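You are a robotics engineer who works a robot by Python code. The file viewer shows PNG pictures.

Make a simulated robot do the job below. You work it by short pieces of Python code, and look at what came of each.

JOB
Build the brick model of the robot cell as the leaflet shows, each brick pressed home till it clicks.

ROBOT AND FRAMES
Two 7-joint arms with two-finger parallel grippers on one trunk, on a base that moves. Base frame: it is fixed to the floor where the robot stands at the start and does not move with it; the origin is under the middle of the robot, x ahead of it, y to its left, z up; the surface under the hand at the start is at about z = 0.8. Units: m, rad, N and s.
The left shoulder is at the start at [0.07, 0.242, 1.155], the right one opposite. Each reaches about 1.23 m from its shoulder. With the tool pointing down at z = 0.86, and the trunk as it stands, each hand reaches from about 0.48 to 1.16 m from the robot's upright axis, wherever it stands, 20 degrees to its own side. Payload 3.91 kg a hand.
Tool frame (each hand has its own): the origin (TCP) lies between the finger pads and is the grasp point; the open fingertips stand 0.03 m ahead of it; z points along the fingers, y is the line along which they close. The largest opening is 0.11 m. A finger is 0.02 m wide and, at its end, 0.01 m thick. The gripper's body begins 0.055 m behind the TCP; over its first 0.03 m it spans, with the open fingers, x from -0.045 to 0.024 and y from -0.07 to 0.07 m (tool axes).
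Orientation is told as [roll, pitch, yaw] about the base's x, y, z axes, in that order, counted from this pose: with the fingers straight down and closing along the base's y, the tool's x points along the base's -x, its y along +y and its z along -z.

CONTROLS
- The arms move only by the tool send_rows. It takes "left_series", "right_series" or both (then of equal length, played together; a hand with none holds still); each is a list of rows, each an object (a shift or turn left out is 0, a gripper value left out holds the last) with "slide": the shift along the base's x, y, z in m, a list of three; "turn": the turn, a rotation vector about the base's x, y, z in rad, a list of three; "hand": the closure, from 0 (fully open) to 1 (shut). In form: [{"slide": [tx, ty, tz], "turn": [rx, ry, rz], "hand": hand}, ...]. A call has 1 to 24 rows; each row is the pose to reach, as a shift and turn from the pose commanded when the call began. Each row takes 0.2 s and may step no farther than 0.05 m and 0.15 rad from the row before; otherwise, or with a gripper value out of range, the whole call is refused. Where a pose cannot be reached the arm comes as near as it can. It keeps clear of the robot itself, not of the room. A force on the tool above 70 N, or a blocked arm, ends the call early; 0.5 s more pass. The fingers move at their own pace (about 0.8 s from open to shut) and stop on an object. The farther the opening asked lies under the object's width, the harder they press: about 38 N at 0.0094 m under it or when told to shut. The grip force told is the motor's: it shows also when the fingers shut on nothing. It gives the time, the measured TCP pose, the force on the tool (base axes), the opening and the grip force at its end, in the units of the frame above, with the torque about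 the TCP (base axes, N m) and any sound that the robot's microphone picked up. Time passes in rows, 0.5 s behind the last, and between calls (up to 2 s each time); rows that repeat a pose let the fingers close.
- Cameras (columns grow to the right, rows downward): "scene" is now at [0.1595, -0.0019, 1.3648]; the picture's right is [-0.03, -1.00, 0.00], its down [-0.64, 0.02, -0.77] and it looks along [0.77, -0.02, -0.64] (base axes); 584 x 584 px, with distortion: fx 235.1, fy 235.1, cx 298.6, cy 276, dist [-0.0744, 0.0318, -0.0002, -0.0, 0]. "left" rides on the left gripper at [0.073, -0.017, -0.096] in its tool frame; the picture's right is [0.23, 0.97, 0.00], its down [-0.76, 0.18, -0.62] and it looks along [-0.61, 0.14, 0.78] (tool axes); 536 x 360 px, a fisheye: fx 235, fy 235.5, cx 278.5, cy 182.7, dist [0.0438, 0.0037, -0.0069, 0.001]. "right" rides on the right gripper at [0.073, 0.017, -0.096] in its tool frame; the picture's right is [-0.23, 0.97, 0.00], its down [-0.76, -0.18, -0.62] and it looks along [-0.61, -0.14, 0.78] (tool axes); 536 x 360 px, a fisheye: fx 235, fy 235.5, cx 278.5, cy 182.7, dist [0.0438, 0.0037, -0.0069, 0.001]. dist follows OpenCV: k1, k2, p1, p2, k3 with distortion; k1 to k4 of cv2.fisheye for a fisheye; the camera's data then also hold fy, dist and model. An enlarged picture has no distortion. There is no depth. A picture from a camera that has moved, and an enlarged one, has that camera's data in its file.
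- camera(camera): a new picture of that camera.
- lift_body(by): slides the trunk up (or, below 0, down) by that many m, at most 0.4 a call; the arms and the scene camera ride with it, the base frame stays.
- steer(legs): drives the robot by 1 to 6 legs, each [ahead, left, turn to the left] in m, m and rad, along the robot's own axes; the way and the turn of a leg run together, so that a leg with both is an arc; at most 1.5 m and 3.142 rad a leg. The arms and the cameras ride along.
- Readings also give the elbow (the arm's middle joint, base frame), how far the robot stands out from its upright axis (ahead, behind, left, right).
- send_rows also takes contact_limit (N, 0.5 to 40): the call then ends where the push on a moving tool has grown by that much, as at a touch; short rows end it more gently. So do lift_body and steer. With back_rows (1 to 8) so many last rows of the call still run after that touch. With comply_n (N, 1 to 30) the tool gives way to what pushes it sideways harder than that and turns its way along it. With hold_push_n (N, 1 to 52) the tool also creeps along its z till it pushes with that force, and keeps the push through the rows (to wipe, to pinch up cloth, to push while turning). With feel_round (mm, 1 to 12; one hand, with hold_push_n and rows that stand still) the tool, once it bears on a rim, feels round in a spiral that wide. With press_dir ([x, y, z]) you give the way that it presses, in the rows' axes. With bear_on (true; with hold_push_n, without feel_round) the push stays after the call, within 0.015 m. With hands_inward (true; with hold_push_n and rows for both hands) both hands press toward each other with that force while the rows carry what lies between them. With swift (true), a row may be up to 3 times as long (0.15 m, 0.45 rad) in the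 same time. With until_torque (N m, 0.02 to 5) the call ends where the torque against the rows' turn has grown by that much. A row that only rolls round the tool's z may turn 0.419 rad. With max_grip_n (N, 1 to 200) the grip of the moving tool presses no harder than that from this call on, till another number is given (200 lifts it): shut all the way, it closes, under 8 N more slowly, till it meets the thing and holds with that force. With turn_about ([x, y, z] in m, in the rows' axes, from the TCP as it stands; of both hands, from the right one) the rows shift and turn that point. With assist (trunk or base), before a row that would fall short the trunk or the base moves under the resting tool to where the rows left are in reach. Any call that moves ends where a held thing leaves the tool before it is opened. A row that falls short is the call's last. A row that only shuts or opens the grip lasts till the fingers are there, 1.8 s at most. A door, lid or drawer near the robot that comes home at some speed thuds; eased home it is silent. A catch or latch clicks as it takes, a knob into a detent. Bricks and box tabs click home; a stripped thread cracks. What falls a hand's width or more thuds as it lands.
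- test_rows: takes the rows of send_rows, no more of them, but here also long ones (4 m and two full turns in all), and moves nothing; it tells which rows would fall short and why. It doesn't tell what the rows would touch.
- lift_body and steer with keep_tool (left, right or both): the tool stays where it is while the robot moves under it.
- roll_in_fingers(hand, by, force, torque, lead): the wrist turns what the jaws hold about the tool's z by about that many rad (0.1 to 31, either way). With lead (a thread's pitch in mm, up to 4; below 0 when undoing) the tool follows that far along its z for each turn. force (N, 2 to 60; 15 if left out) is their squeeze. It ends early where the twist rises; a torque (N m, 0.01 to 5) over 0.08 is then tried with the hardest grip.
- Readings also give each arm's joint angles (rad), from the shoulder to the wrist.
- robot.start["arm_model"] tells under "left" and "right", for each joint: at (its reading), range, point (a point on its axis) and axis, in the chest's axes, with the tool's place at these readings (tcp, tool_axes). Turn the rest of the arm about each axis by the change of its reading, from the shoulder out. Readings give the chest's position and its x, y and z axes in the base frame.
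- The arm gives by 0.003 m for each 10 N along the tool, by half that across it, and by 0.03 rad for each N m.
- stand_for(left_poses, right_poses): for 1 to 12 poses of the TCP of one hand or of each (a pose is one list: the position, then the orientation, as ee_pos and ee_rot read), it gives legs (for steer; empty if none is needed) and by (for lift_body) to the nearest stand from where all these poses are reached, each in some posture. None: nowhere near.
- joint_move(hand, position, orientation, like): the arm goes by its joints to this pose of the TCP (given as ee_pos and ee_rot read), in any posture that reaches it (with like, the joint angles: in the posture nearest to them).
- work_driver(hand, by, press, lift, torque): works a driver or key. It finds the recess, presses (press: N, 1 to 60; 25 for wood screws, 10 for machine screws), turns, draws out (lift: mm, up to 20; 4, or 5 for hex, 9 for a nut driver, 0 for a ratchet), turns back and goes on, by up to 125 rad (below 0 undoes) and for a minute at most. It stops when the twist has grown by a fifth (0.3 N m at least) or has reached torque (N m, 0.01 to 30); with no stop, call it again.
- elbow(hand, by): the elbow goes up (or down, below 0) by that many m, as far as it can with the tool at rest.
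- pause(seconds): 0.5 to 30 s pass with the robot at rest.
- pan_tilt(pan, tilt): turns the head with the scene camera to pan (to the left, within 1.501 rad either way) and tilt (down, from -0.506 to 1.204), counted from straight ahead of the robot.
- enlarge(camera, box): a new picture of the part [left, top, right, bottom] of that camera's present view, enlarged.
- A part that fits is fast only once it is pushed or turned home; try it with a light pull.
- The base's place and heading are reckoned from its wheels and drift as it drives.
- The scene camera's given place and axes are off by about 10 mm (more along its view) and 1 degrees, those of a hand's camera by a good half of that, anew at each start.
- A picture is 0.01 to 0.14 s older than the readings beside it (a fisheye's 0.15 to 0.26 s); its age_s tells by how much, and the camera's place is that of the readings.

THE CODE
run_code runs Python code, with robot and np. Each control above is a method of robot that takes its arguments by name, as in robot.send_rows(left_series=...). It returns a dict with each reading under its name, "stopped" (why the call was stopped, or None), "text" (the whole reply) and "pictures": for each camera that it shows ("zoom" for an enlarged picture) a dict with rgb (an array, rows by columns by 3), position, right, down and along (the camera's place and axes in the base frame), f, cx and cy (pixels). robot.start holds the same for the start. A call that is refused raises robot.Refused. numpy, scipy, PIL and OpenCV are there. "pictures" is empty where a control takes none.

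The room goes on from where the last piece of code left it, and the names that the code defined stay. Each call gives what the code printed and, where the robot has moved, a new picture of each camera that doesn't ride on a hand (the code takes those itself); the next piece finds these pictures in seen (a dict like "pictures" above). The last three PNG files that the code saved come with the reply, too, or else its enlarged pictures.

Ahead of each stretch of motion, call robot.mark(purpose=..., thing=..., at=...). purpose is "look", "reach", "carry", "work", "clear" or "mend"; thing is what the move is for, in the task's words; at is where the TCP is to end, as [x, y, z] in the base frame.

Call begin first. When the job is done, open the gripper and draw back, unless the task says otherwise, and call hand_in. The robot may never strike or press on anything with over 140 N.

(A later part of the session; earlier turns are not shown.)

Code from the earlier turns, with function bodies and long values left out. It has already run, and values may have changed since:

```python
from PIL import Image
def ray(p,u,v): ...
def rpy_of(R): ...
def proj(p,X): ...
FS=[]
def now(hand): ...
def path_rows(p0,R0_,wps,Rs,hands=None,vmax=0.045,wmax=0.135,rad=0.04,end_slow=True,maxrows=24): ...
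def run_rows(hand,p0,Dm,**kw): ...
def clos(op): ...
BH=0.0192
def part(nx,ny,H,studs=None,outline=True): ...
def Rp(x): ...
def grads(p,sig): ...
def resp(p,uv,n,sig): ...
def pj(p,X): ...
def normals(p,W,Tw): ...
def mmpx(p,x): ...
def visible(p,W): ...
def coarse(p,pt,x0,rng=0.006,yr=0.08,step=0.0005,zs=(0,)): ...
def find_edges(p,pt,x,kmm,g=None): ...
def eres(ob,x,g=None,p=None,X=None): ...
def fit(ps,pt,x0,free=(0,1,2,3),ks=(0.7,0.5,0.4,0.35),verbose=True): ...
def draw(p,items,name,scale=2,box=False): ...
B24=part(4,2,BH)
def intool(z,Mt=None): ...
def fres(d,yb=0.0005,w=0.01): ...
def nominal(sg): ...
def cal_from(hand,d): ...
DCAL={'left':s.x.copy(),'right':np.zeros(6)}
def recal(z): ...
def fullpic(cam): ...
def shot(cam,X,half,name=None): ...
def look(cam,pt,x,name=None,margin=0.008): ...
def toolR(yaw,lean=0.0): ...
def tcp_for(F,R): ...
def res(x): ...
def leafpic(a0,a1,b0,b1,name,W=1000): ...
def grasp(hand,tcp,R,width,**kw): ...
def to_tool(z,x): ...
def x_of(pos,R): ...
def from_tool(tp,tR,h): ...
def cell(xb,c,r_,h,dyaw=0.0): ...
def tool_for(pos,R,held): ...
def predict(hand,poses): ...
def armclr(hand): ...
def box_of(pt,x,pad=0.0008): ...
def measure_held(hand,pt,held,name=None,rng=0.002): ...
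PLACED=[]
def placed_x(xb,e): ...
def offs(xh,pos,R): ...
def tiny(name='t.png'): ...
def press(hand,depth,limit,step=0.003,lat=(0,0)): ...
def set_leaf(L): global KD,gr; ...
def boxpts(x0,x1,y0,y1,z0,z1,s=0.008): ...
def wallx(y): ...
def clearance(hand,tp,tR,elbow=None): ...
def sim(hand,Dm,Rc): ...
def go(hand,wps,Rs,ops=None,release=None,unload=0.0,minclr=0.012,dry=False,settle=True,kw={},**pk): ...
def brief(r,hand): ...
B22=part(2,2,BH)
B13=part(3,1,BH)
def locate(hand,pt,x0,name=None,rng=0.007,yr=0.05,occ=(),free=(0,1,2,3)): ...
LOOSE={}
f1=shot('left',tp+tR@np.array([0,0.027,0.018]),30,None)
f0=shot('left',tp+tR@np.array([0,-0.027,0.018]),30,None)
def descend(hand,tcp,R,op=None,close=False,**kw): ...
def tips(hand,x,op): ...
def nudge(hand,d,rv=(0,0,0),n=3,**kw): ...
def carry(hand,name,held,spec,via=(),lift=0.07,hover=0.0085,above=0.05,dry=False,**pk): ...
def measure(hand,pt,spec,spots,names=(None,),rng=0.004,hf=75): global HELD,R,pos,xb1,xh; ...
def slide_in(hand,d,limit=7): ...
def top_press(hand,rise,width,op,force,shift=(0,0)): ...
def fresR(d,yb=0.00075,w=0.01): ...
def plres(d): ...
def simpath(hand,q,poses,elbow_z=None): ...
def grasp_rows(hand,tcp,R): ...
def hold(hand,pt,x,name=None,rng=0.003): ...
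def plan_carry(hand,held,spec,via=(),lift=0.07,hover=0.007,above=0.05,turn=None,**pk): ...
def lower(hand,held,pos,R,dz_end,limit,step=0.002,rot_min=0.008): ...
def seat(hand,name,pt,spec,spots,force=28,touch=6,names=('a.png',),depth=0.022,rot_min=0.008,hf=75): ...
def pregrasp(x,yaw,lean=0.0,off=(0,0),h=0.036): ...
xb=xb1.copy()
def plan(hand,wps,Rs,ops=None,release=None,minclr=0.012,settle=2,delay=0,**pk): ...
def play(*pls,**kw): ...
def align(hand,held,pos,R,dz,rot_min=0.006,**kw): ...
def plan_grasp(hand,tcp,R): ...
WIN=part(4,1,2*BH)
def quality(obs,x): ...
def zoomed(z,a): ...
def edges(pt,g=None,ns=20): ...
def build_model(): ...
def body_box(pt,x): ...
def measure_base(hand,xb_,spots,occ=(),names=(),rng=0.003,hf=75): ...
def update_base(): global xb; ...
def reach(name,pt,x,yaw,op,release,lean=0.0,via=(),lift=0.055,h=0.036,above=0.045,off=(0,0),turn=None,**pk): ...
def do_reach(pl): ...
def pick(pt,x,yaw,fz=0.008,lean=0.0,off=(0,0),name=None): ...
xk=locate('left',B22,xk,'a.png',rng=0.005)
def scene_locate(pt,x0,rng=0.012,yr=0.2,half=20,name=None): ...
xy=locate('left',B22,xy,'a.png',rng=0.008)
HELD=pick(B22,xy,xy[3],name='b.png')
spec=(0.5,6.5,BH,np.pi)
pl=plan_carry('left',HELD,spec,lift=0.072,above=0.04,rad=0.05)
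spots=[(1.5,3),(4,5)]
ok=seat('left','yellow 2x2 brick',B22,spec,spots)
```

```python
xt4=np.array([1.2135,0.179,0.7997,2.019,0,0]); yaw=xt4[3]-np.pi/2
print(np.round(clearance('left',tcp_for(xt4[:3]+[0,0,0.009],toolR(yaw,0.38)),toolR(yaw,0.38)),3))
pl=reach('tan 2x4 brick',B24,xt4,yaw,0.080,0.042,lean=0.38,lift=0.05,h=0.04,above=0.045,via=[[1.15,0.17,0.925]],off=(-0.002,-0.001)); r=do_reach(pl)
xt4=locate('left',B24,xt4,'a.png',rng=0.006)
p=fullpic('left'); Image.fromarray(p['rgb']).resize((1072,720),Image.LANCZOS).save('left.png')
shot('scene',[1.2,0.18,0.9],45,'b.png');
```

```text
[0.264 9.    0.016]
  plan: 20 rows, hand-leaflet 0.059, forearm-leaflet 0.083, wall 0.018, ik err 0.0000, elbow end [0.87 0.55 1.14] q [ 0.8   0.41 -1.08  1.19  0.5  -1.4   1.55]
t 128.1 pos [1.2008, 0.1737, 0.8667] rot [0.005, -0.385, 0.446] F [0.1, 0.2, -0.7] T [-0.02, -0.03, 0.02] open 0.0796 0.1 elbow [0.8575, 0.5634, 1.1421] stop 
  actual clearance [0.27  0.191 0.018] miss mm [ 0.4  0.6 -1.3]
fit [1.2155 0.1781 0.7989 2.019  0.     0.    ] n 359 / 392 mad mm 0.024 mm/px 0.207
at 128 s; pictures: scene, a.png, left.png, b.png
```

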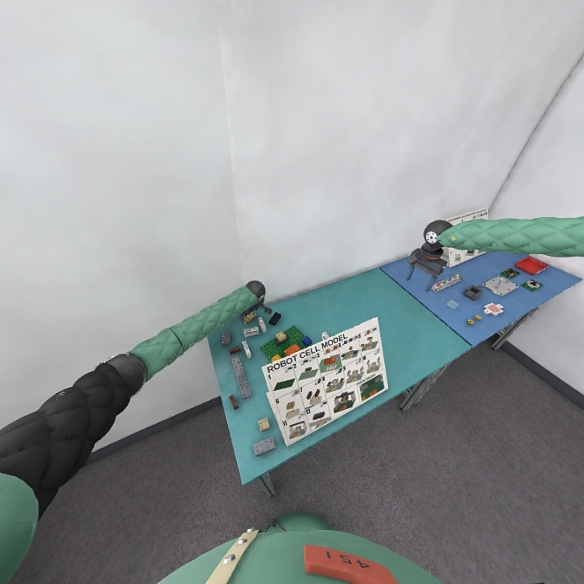

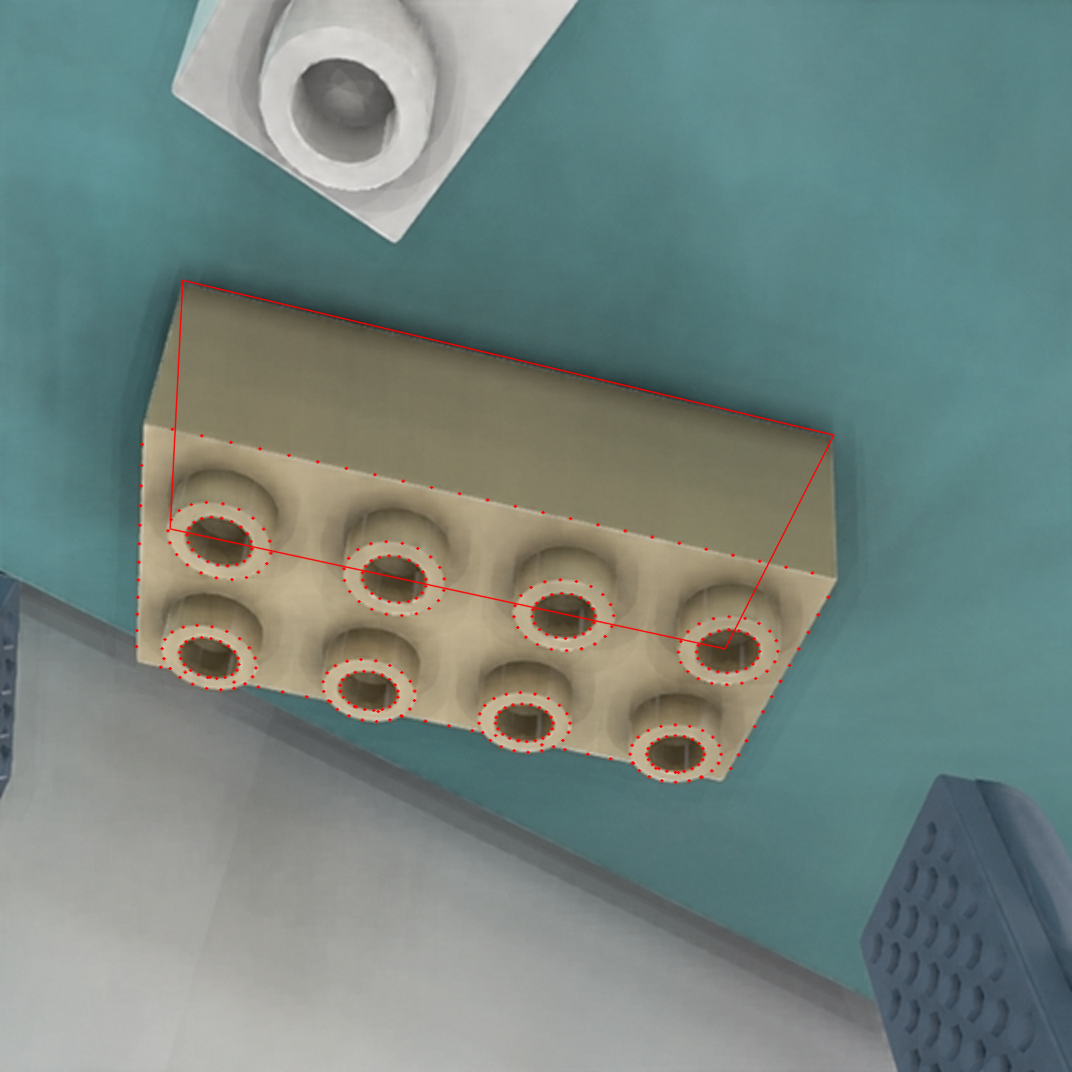

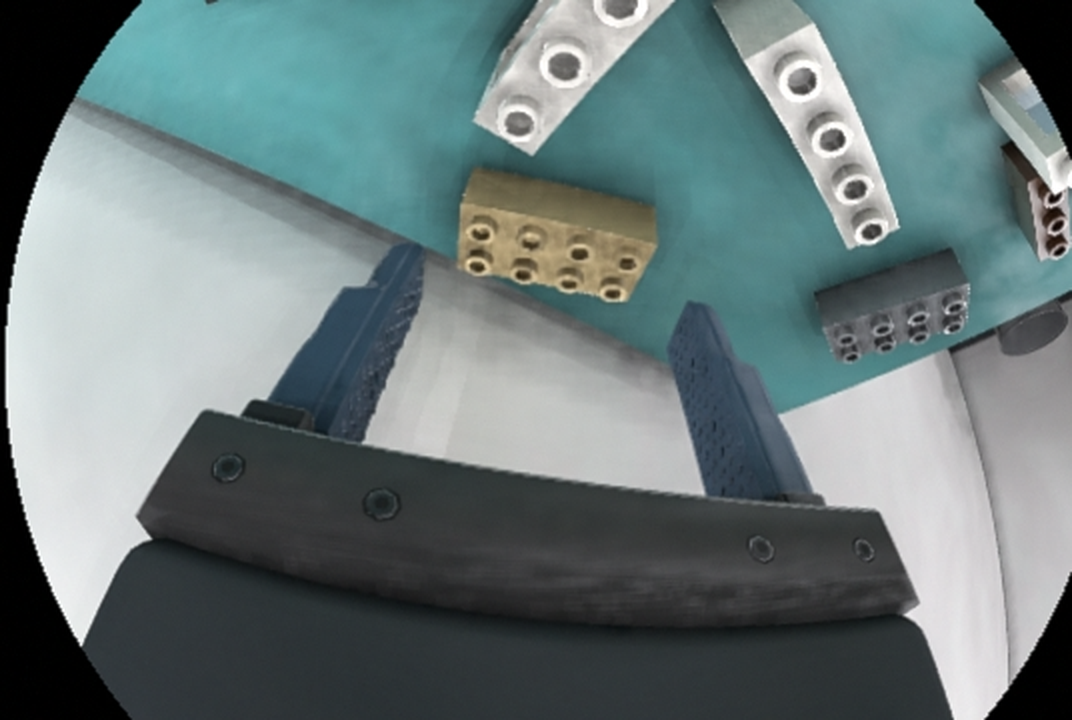

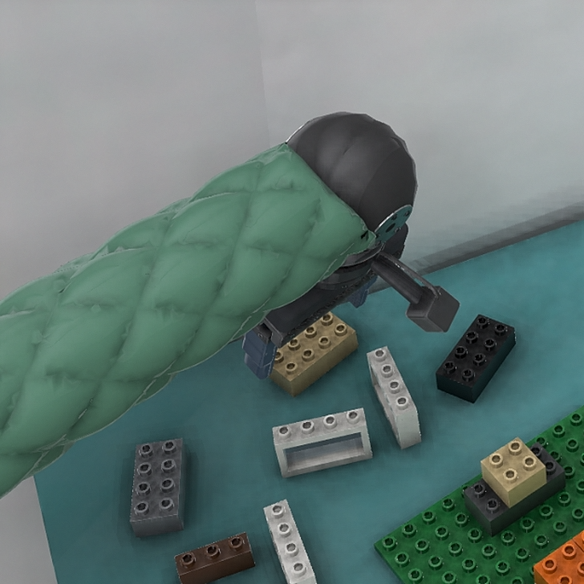

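```python
LOOSE['winB']=(WIN,locate('left',WIN,[1.128,0.195,0.7995,1.43],'b.png',rng=0.01,yr=0.1))
yaw=xt4[3]-np.pi/2
HELD=pick(B24,xt4,yaw,fz=0.009,lean=0.38,off=(0.001*np.cos(yaw),0.001*np.sin(yaw)))
spec=(5.5,1.5,2*BH,0.0)
pl=plan_carry('left',HELD,spec,lift=[-0.006,-0.002,0.075],above=0.035,rad=0.04)
robot.mark(purpose='carry',thing='tan 2x4 brick',at=pl['at']); r=play(pl)
spots=[(2,3.5),(9,3.5)]
measure('left',B24,spec,spots,names=(None,'c.png'))
ok=seat('left','tan 2x4 brick',B24,spec,spots)
if ok: PLACED.append(('tan 2x4',B24,*spec)); update_base()
```

```text
fit [1.1244 0.1919 0.7987 1.4282 0.     0.    ] n 206 / 220 mad mm 0.074 mm/px 0.436
t 130.0 pos [1.2059, 0.1728, 0.8355] rot [0.004, -0.381, 0.445] F [-0.4, 1.1, 1.5] T [-0.06, -0.05, 0.0] open 0.0627 38.1 elbow [0.8551, 0.5511, 1.1358] stop 
fit [ 1.2158  0.1786  0.7999  2.0228 -0.0013 -0.0052] n 312 / 369 mad mm 0.034 mm/px 0.199
  in hand mm [ 4.37 -0.12 36.8 ] up in tool [-0.3679  0.004  -0.9298] x in tool [0.0034 1.     0.0029]
  plan: 12 rows, hand-leaflet 0.100, forearm-leaflet 0.067, wall 0.014, ik err 0.0000, elbow end [0.83 0.54 1.11] q [ 0.72  0.37 -1.17  1.51  0.42 -1.56  1.66]
t 132.5 pos [1.0242, 0.0762, 0.8877] rot [0.0, -0.376, 0.274] F [-0.1, 0.1, -0.4] T [0.04, 0.0, 0.01] open 0.0627 37.7 elbow [0.8331, 0.5498, 1.1098] stop 
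  actual clearance [0.098 0.067 0.211] miss mm [-1.8  0.   1. ]
fit [ 1.0327  0.0803  0.8521  1.8496 -0.001   0.0006] n 322 / 369 mad mm 0.038 mm/px 0.198
  slip mm [ 0.03  0.06 -0.02] rot [-0.0021  0.0004 -0.0007]
  plate [ 1.0045  0.0723  0.801   1.8503 -0.0005  0.0009] quality 0.63
offset mm [ 2.61  0.8  -6.28] rot [0.0004 0.0004 0.0008]
t 134.3 pos [1.0272, 0.0775, 0.8825] rot [0.0, -0.378, 0.274] F [0.9, 0.0, 0.4] T [0.02, -0.01, -0.01] open 0.0627 38.5 elbow [0.833, 0.5507, 1.1072] stop stopped in row 6 (left hand): the force on the tool changed by as much as w
fit [ 1.0355  0.0824  0.8471  1.8501 -0.0021 -0.001 ] n 321 / 369 mad mm 0.035 mm/px 0.198
  slip mm [ 0.02 -0.   -0.03] rot [0.0003 0.0003 0.0002]
  plate [ 1.0047  0.0735  0.7996  1.8515 -0.0016 -0.0002] quality 0.66
offset mm [-0.07  0.02 -2.74] rot [0.0005 0.0008 0.0014]
t 136.2 pos [1.027, 0.0765, 0.8794] rot [0.001, -0.378, 0.272] F [1.1, -1.2, 2.9] T [0.0, 0.0, 0.03] open 0.0627 38.7 elbow [0.8287, 0.5491, 1.1043] stop stopped in row 7 (left hand): the force on the tool changed by as much as w
  >> ['heard: click']
fit [ 1.0376  0.08    0.8454  1.8478 -0.001  -0.0025] n 322 / 369 mad mm 0.035 mm/px 0.198
  slip mm [-0.02  0.01  0.02] rot [-0.0003  0.0001 -0.0004]
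  plate [ 1.0068  0.0711  0.8006  1.8487 -0.0014 -0.0018] quality 0.65
offset mm [-0.1  -0.01 -0.02] rot [-0.0004  0.0008  0.0009]
clicked True
at 136 s; pictures: scene, b.png, c.png, a.png
```

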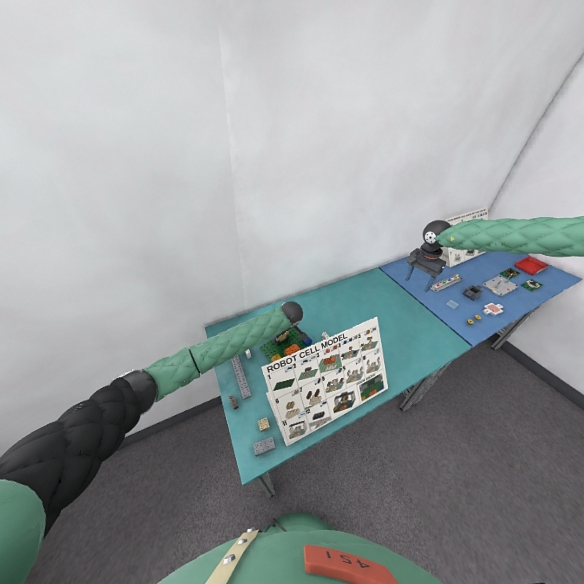

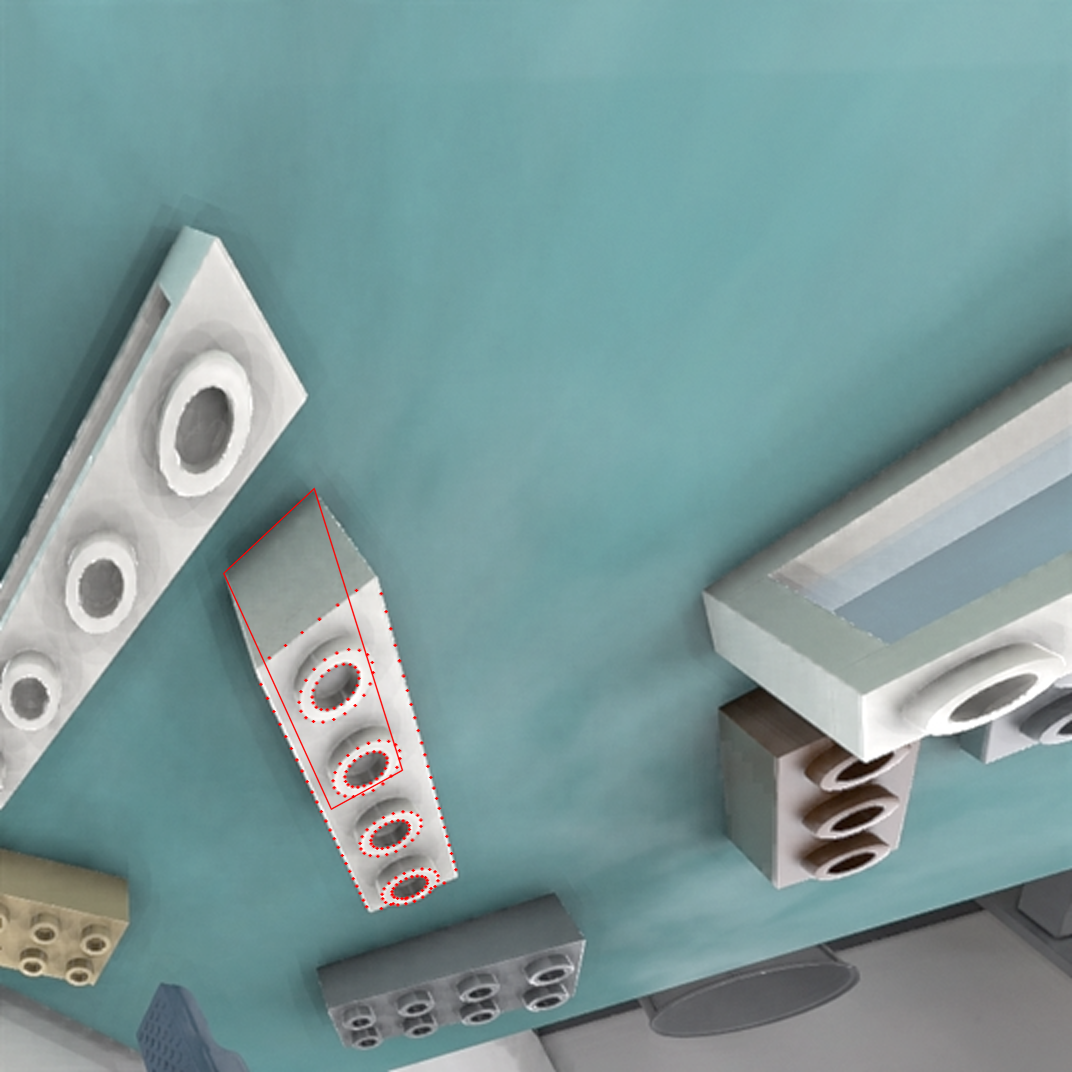

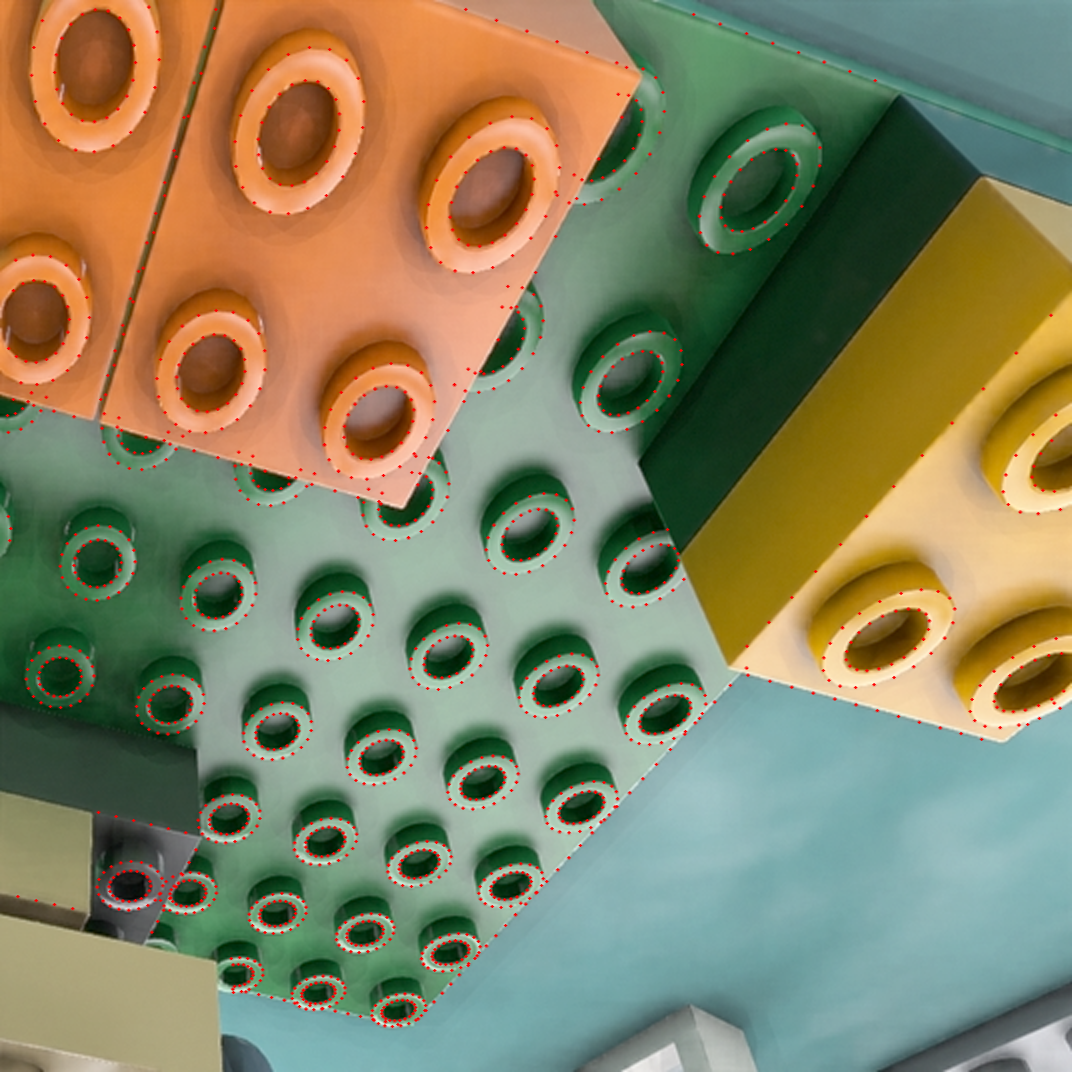

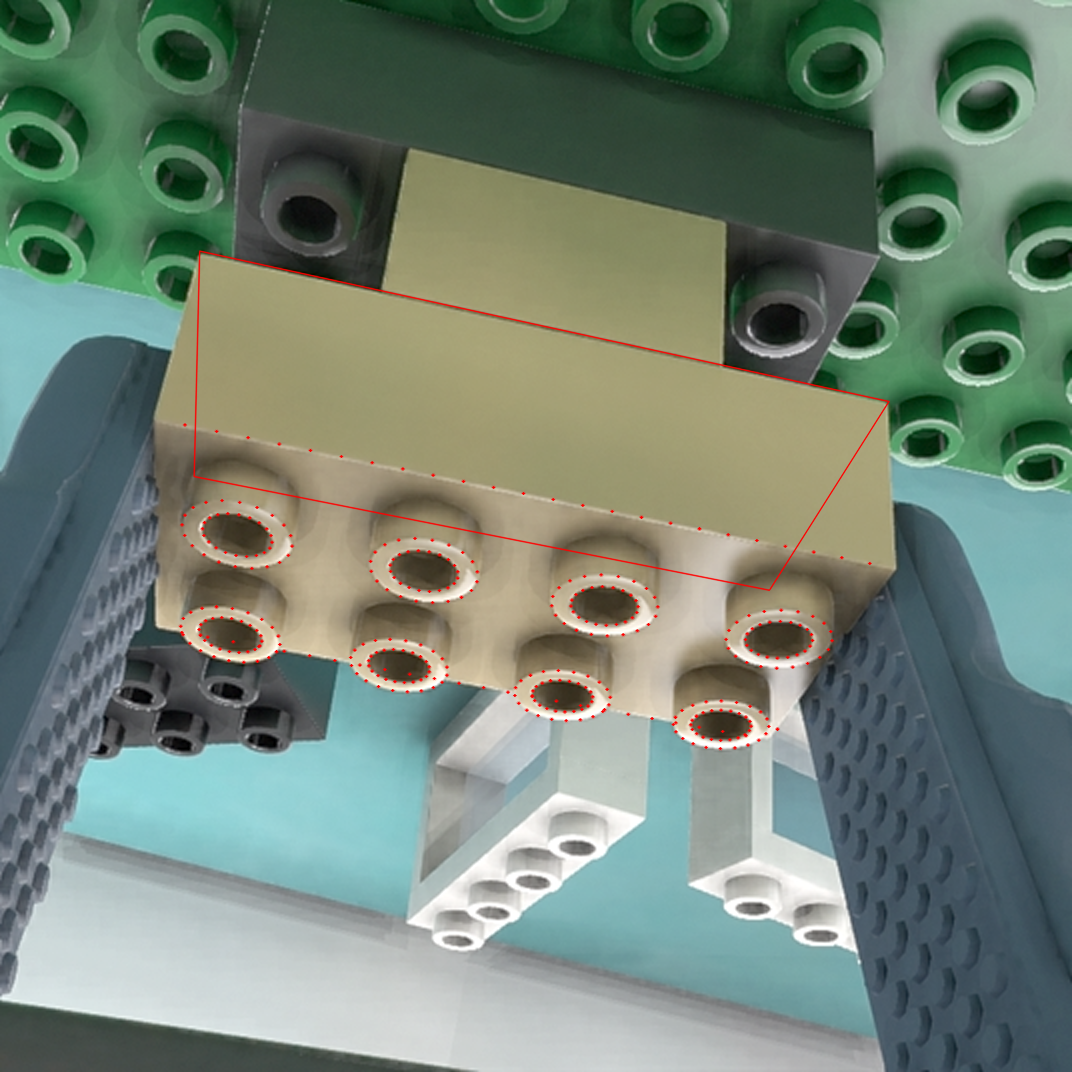

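```python
xk=LOOSE['tanA'][1].copy()
pl=reach('tan 2x2 brick',B22,xk,xk[3]-np.pi/2,0.042,0.074,lean=0.28,lift=0.04,via=[[0.90,0.32,0.925]],above=0.04,rad=0.06)
r=do_reach(pl)
xk=locate('left',B22,xk,'a.png',rng=0.005); LOOSE['greyA']=(B24,locate('left',B24,LOOSE['greyA'][1],None,rng=0.005))
print(clearance('left',tcp_for(xk[:3]+[0,-0.001,0.009],toolR(xk[3]-np.pi/2,0.28)),toolR(xk[3]-np.pi/2,0.28)))
HELD=pick(B22,xk,xk[3]-np.pi/2,fz=0.009,lean=0.28,off=(0,-0.001),name='b.png')
```

```text
plan: 21 rows, hand-leaflet 0.024, forearm-leaflet 0.060, wall 0.206, ik err 0.0000, elbow end [0.81 0.79 1.19] q [ 0.69  0.87 -1.59  2.14  0.64 -1.06  0.21]
t 141.0 pos [0.7374, 0.262, 0.8623] rot [-0.003, -0.277, -1.593] F [0.0, -0.3, 0.5] T [0.0, -0.02, 0.0] open 0.0421 0.0 elbow [0.8097, 0.7913, 1.19] stop 
  actual clearance [0.024 0.06  0.364] miss mm [-1.4 -0.  -3.2]
fit [ 0.7403  0.2528  0.7989 -0.0217  0.      0.    ] n 185 / 208 mad mm 0.025 mm/px 0.132
fit [0.6788 0.271  0.7991 1.5038 0.     0.    ] n 360 / 392 mad mm 0.030 mm/px 0.210
(np.float64(0.022676670036486518), 9, np.float64(0.4493531944614332))
t 143.0 pos [0.7389, 0.2615, 0.8384] rot [0.001, -0.285, -1.594] F [-0.1, 0.5, 0.8] T [0.01, 0.01, 0.04] open 0.0302 37.5 elbow [0.8077, 0.7895, 1.1802] stop 
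fit [ 0.7393  0.2535  0.8001 -0.0211 -0.0022 -0.0075] n 176 / 186 mad mm 0.021 mm/px 0.123
  in hand mm [ 4.04  0.11 38.55] up in tool [-0.2789 -0.0075 -0.9603] x in tool [-0.0013  1.     -0.0075]
at 143 s; pictures: scene, a.png, b.png
```

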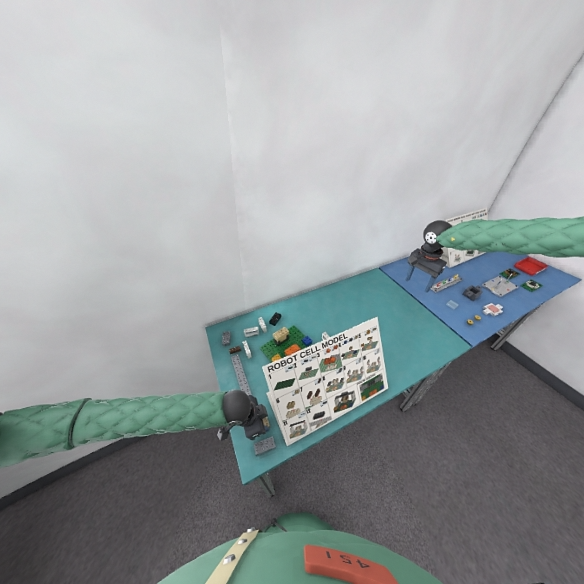

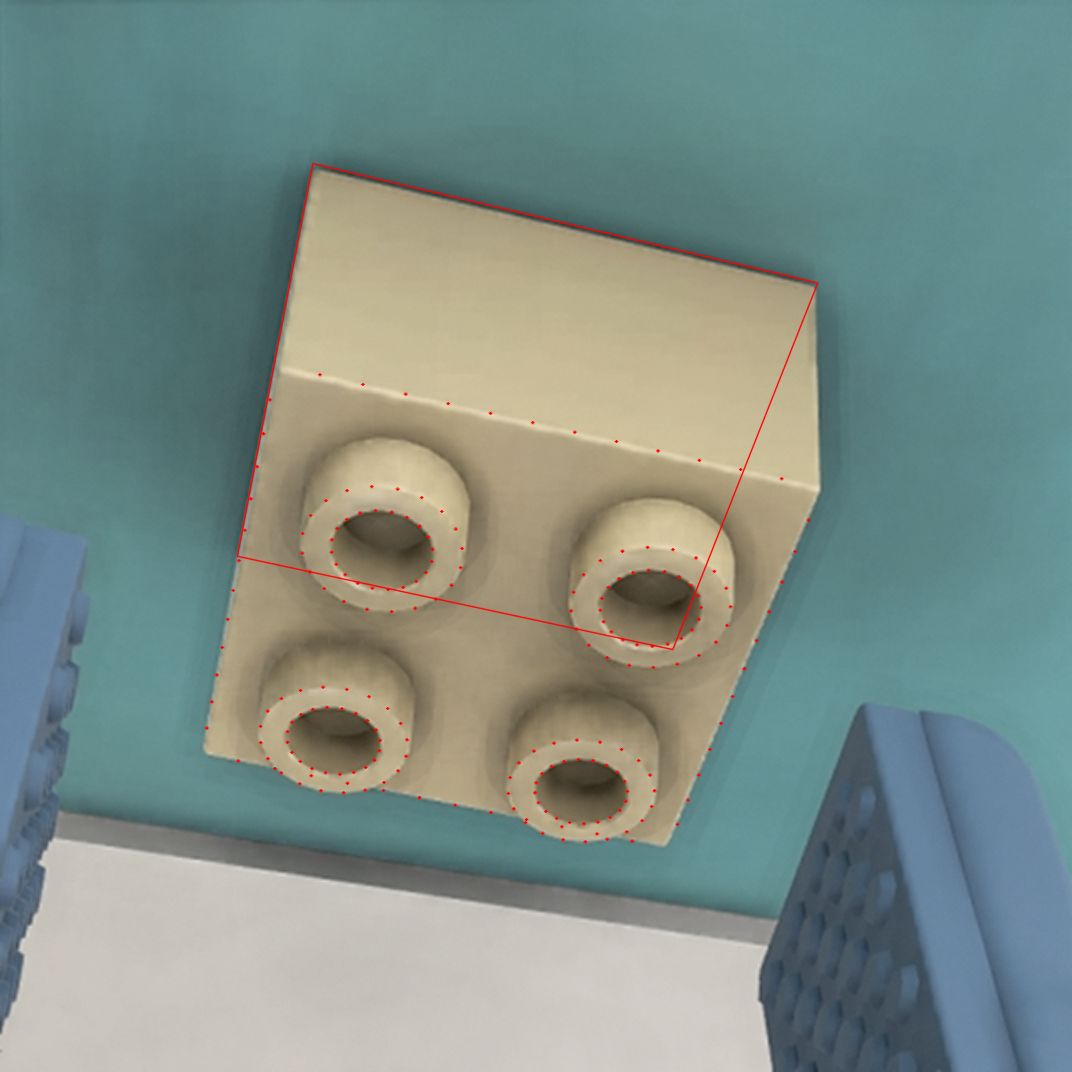

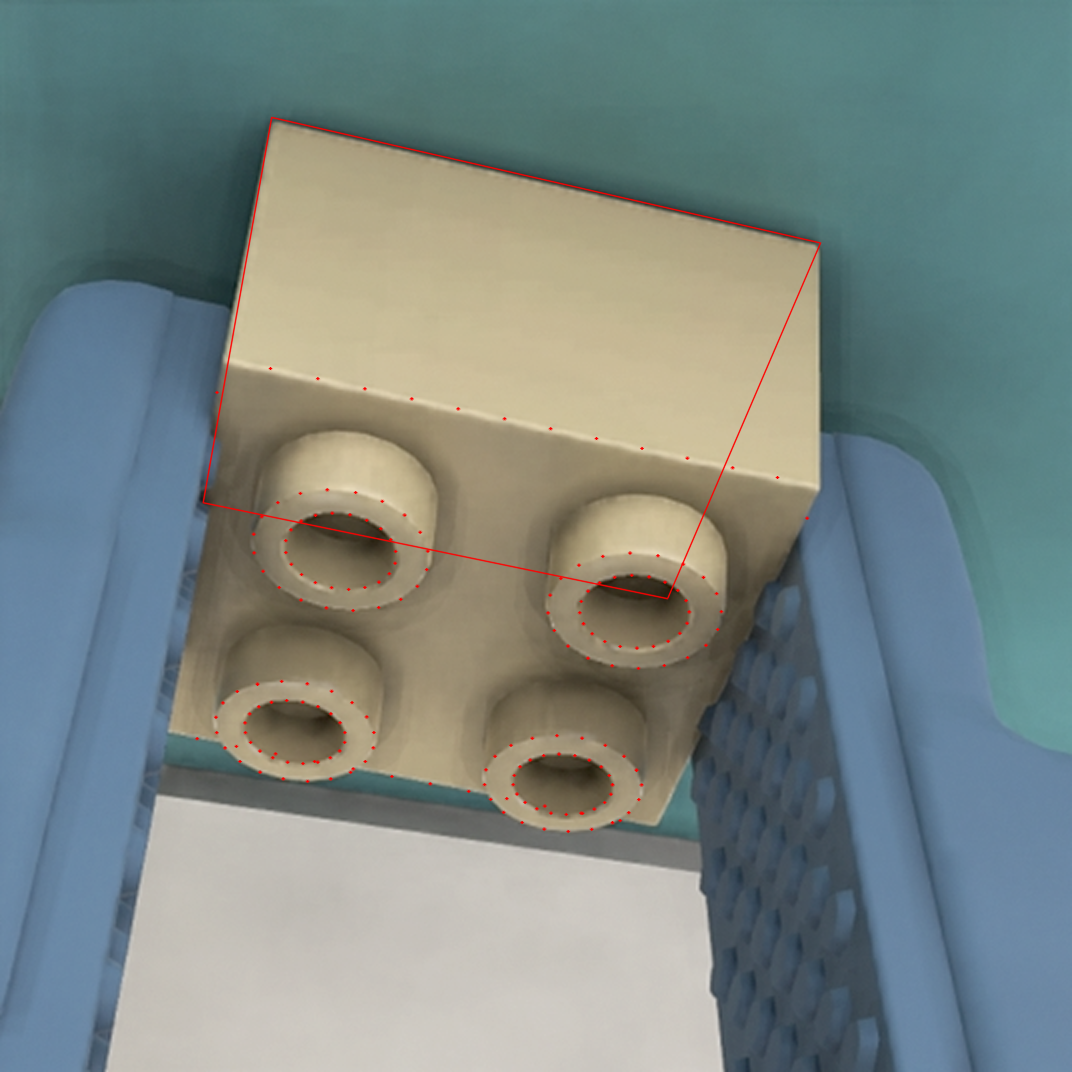

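```python
spec=(5.5,1.5,3*BH,-np.pi/2)
pl=plan_carry('left',HELD,spec,lift=[0,0.012,0.06],via=[[0.89,0.285,0.925]],above=0.035,rad=0.05)
robot.mark(purpose='carry',thing='tan 2x2 brick',at=pl['at']); r=play(pl)
spots=[(3,2.5,0.02,70),(4,5.5,0,70)]
measure('left',B22,spec,spots,names=(None,'b.png','c.png'))
ok=seat('left','tan 2x2 brick',B22,spec,spots)
if ok: PLACED.append(('tan 2x2 top',B22,*spec)); update_base()
```

```text
plan: 16 rows, hand-leaflet 0.026, forearm-leaflet 0.062, wall 0.161, ik err 0.0000, elbow end [0.9  0.61 1.21] q [ 0.94  0.55 -1.42  1.55  1.02 -1.09  0.1 ]
t 146.5 pos [1.036, 0.0867, 0.9078] rot [-0.003, -0.279, -1.295] F [0.3, -0.5, 0.2] T [-0.03, 0.02, 0.0] open 0.0302 37.8 elbow [0.9009, 0.6183, 1.2121] stop 
  actual clearance [0.157 0.157 0.161] miss mm [1.  0.1 0. ]
fit [ 1.0372  0.0802  0.8701  0.2736  0.0011 -0.0037] n 174 / 186 mad mm 0.024 mm/px 0.123
  slip mm [-0.09 -0.03  0.23] rot [ 0.0017 -0.0003  0.001 ]
  plate [ 1.0035  0.0716  0.8002  1.8498 -0.0018  0.0011] quality 0.65
offset mm [-2.84  0.31 -5.97] rot [-0.0029  0.0048  0.0054]
t 147.9 pos [1.0318, 0.087, 0.9063] rot [-0.005, -0.281, -1.295] F [0.0, 0.4, 2.4] T [-0.01, 0.02, -0.05] open 0.0302 38.5 elbow [0.8981, 0.6186, 1.2077] stop stopped in row 5 (left hand): the force on the tool changed by as much as w
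fit [ 1.0359  0.0808  0.8683  0.2732  0.0022 -0.0023] n 175 / 186 mad mm 0.024 mm/px 0.123
  slip mm [ 0.   -0.01  0.01] rot [ 0.0003  0.0002 -0.0001]
  plate [1.0057 0.0711 0.8003 1.8491 0.0012 0.0025] quality 0.64
offset mm [ 0.77 -0.91 -4.1 ] rot [-0.001   0.0048  0.0051]
  on top of the studs: slide in
t 149.5 pos [1.0315, 0.0866, 0.9051] rot [-0.005, -0.283, -1.294] F [0.8, -0.7, 0.1] T [-0.02, -0.03, 0.01] open 0.0302 38.1 elbow [0.9003, 0.6192, 1.2081] stop stopped in row 5 (left hand): the force on the tool changed by as much as w
fit [ 1.0348  0.0805  0.8669  0.2741 -0.0018 -0.0012] n 175 / 186 mad mm 0.026 mm/px 0.123
  slip mm [-0.01  0.   -0.01] rot [-0.0003 -0.0005 -0.    ]
  plate [ 1.0045  0.0716  0.7989  1.8514 -0.      0.0024] quality 0.66
offset mm [ 0.61 -0.08 -4.05] rot [0.0018 0.0036 0.0066]
  on top of the studs: slide in
t 151.1 pos [1.0336, 0.0855, 0.9054] rot [-0.005, -0.285, -1.288] F [0.7, 0.4, 0.6] T [-0.04, -0.02, 0.01] open 0.0302 38.4 elbow [0.9004, 0.6186, 1.2078] stop stopped in row 5 (left hand): the force on the tool changed by as much as w
fit [ 1.0352  0.0798  0.8666  0.2807 -0.0025  0.0001] n 176 / 186 mad mm 0.024 mm/px 0.123
  slip mm [-0.01 -0.01  0.02] rot [0.0003 0.0001 0.0002]
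  plate [ 1.0041  0.0714  0.8     1.8471 -0.0018  0.0024] quality 0.66
offset mm [-0.15  0.48 -2.67] rot [ 0.0007  0.0023 -0.0045]
t 153.1 pos [1.0353, 0.0845, 0.9017] rot [-0.007, -0.285, -1.29] F [0.9, -0.8, 2.6] T [0.01, -0.01, -0.02] open 0.0302 37.8 elbow [0.8999, 0.6178, 1.2032] stop stopped in row 7 (left hand): the force on the tool changed by as much as w
  >> ['heard: click']
fit [ 1.036   0.0804  0.8634  0.28   -0.003   0.0013] n 176 / 186 mad mm 0.027 mm/px 0.123
  slip mm [-0.   -0.01 -0.01] rot [ 0.0003  0.0003 -0.0003]
  plate [ 1.0051  0.0721  0.7997  1.8476 -0.0018  0.002 ] quality 0.65
offset mm [-0.08  0.56  0.18] rot [ 0.0012  0.0006 -0.0032]
clicked True
at 153 s; pictures: scene, b.png, c.png, a.png
```

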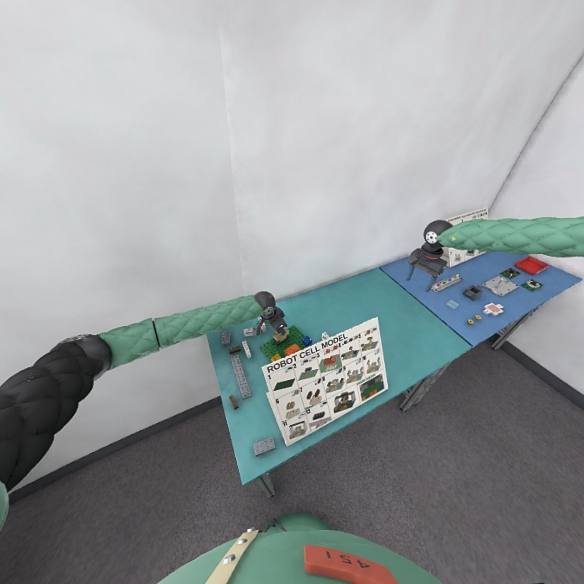

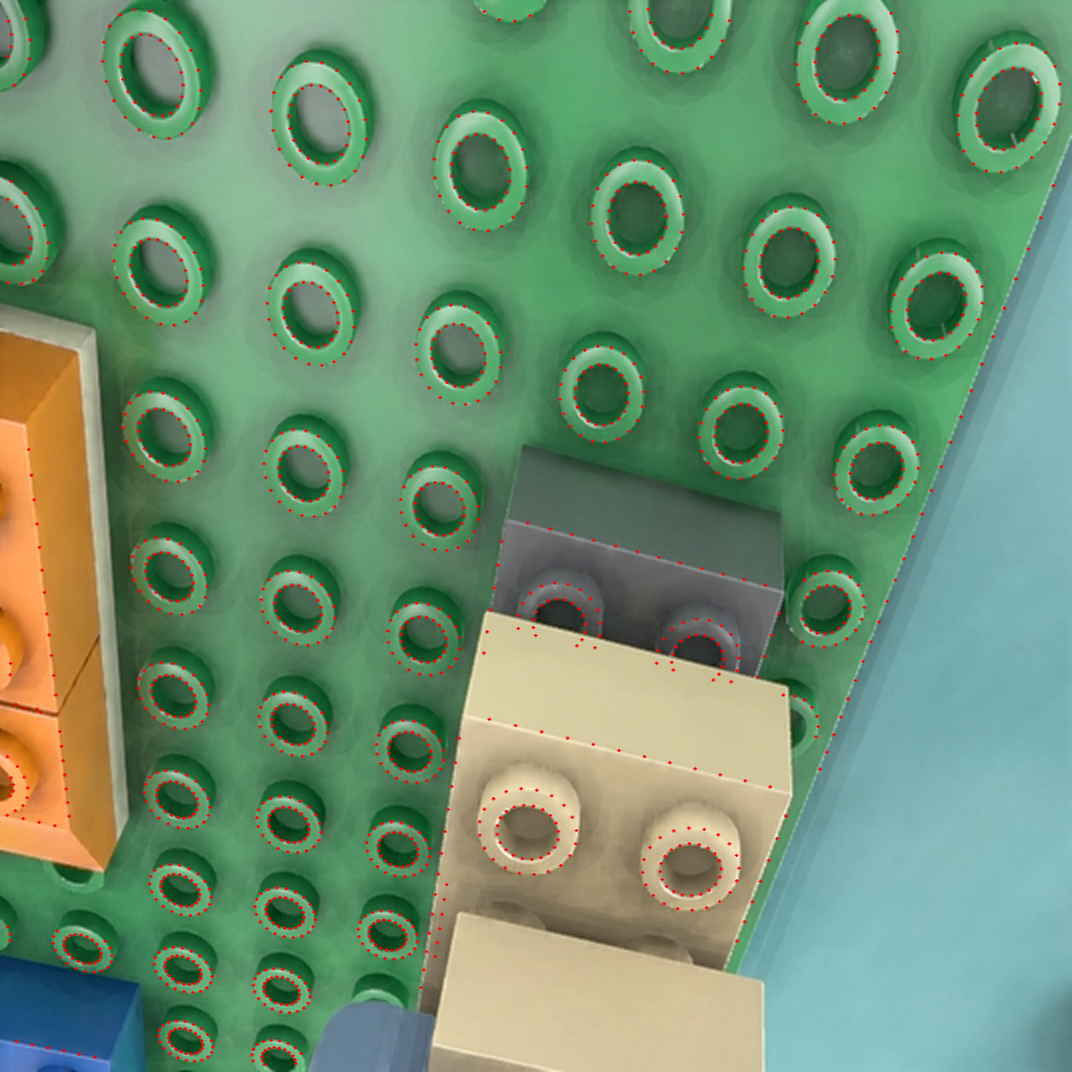

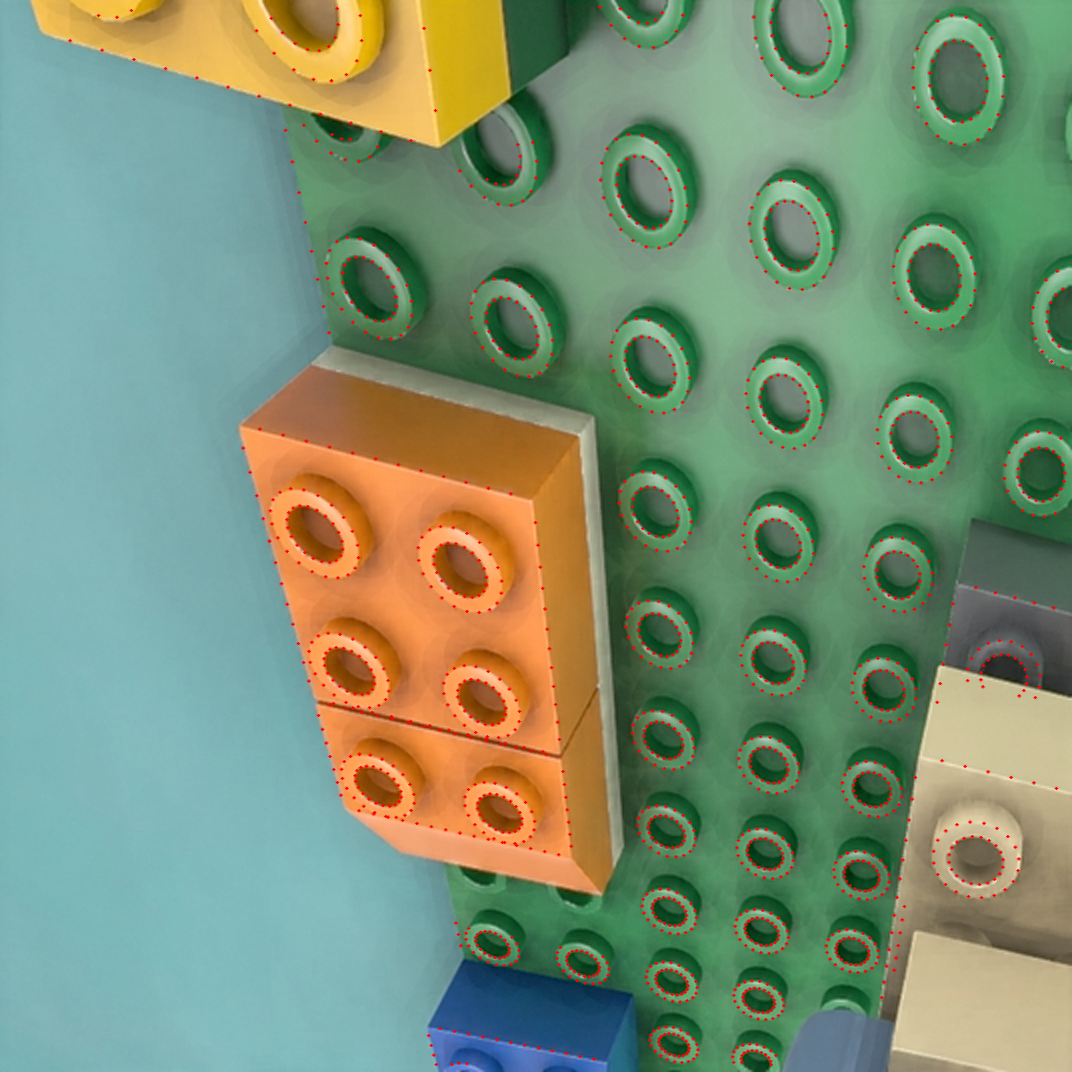

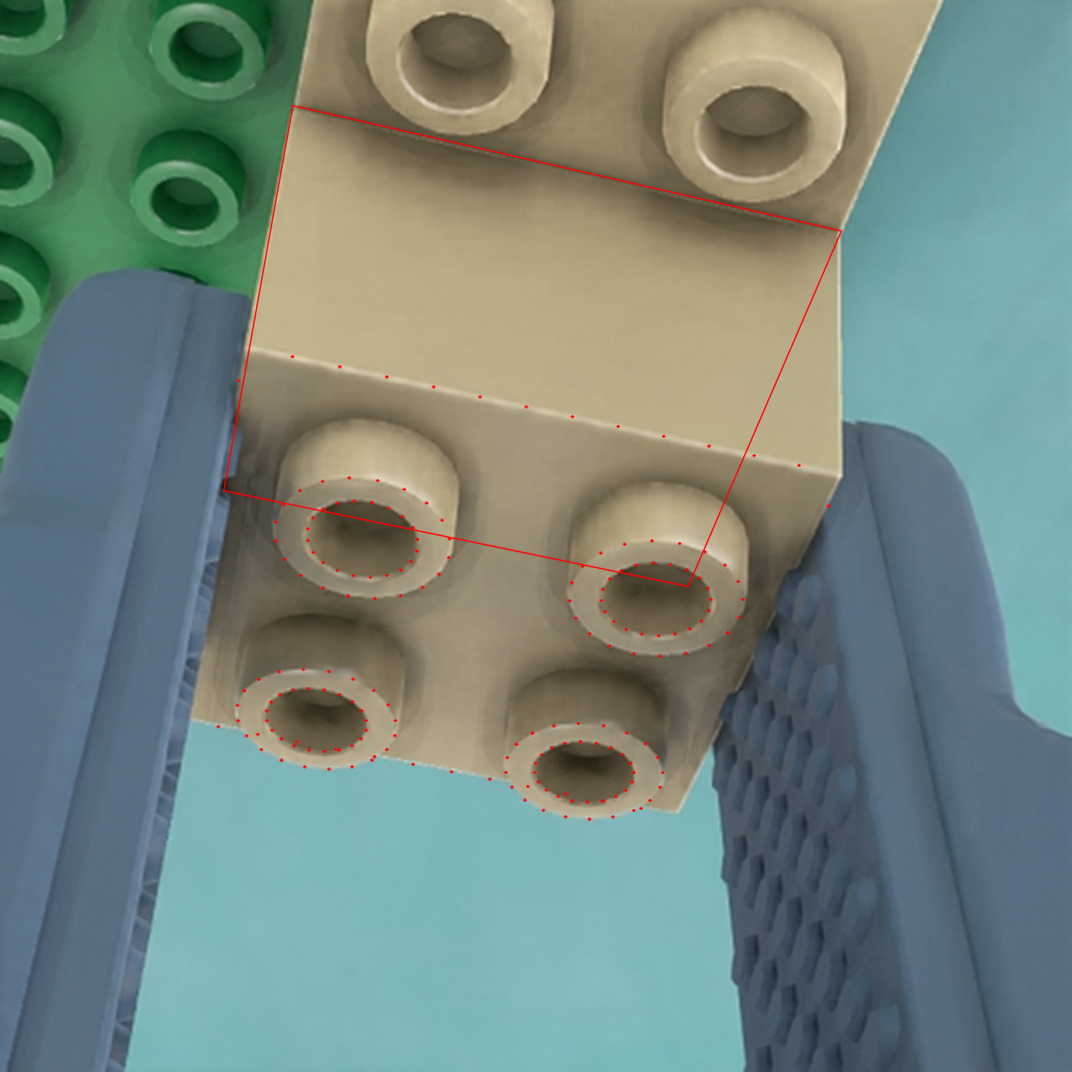

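```python
def prof(z,pts,op,xs=(0.01,0.008)):
    q=intool(z,cal_from('left',DCAL['left']))
    for u,v in pts:
        d=ray(q,(u+0.5)/2-0.5,(v+0.5)/2-0.5); out=[]
        for x_ in xs:
            W=q['position']+d*(x_-q['position'][0])/d[0]; out.append('thick %.1f at %.1f above tip'%((abs(W[1])-op/2)*1000,(0.03-W[2])*1000))
        print((u,v),out)
prof(FS[0],[(600,238),(540,250),(420,350),(335,462),(168,472),(0,620)],0.11)
prof(f0,[(500,93),(420,112),(330,225),(235,485),(58,490),(0,580)],0.0485)
prof(f1,[(700,162),(780,222),(860,410),(905,600),(1060,683)],0.0485)
xa=scene_locate(B13,[0.849,0.333,0.8,0.13],name='a.png')
```

```text
(600, 238) ['thick 7.3 at 0.4 above tip', 'thick 8.8 at -3.6 above tip']
(540, 250) ['thick 9.3 at 3.1 above tip', 'thick 10.8 at -0.8 above tip']
(420, 350) ['thick 10.1 at 15.5 above tip', 'thick 11.7 at 12.0 above tip']
(335, 462) ['thick 9.1 at 26.5 above tip', 'thick 10.7 at 23.4 above tip']
(168, 472) ['thick 14.4 at 29.8 above tip', 'thick 16.2 at 26.8 above tip']
(0, 620) ['thick 14.6 at 42.1 above tip', 'thick 16.4 at 39.5 above tip']
(500, 93) ['thick 7.6 at 0.6 above tip', 'thick 8.2 at -3.4 above tip']
(420, 112) ['thick 9.8 at 3.2 above tip', 'thick 10.4 at -0.7 above tip']
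(330, 225) ['thick 10.9 at 11.9 above tip', 'thick 11.6 at 8.3 above tip']
(235, 485) ['thick 10.2 at 27.7 above tip', 'thick 10.8 at 24.6 above tip']
(58, 490) ['thick 14.6 at 29.7 above tip', 'thick 15.3 at 26.6 above tip']
(0, 580) ['thick 14.8 at 34.5 above tip', 'thick 15.6 at 31.6 above tip']
(700, 162) ['thick 7.3 at 0.6 above tip', 'thick 8.8 at -3.4 above tip']
(780, 222) ['thick 9.7 at 3.7 above tip', 'thick 11.3 at -0.1 above tip']
(860, 410) ['thick 10.1 at 15.4 above tip', 'thick 11.7 at 11.9 above tip']
(905, 600) ['thick 9.3 at 26.1 above tip', 'thick 10.8 at 22.9 above tip']
(1060, 683) ['thick 13.6 at 28.9 above tip', 'thick 15.3 at 25.9 above tip']
fit [0.8526 0.335  0.8    0.1894 0.     0.    ] n 164 / 168 mad mm 0.056 mm/px 0.263
at 153 s; pictures: a.png
```

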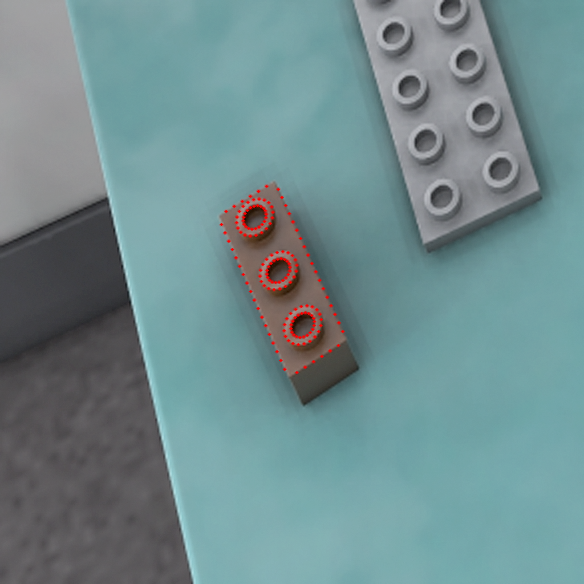

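```python
yaw=xa[3]-np.pi/2; ox=lambda yaw,d:(-d*np.cos(yaw),-d*np.sin(yaw))   # d along the tool's x
pl=reach('brown 1x3 brick',B13,xa,yaw,0.060,0.042,lift=0.04,above=0.045,off=ox(yaw,0.0042)); r=do_reach(pl)
xa=locate('left',B13,xa,'a.png',rng=0.006); yaw=xa[3]-np.pi/2
HELD=pick(B13,xa,yaw,fz=0.007,off=ox(yaw,0.0045),name='b.png')
```

```text
plan: 14 rows, hand-leaflet 0.055, forearm-leaflet 0.083, wall 0.161, ik err 0.0000, elbow end [0.84 0.8  1.24] q [ 0.8   0.92 -1.57  2.02  0.86 -1.24  0.22]
t 156.8 pos [0.8524, 0.3361, 0.867] rot [0.005, 0.008, -1.384] F [-0.2, -0.8, -0.4] T [0.01, 0.01, 0.01] open 0.0605 0.0 elbow [0.8368, 0.8067, 1.2396] stop 
  actual clearance [0.076 0.088 0.332] miss mm [-1.3 -1.1  0.9]
fit [0.8528 0.333  0.8001 0.1951 0.     0.    ] n 151 / 168 mad mm 0.037 mm/px 0.163
t 158.8 pos [0.8539, 0.3369, 0.836] rot [-0.001, -0.005, -1.377] F [-0.7, -0.3, 0.4] T [0.01, -0.05, -0.01] open 0.0464 38.1 elbow [0.8262, 0.8035, 1.2262] stop 
fit [0.8547 0.3335 0.8004 0.1901 0.0164 0.0036] n 137 / 156 mad mm 0.031 mm/px 0.154
  in hand mm [-3.64 -0.02 36.92] up in tool [-0.0207 -0.0022 -0.9998] x in tool [-0.0031  1.     -0.0021]
at 159 s; pictures: scene, a.png, b.png
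```

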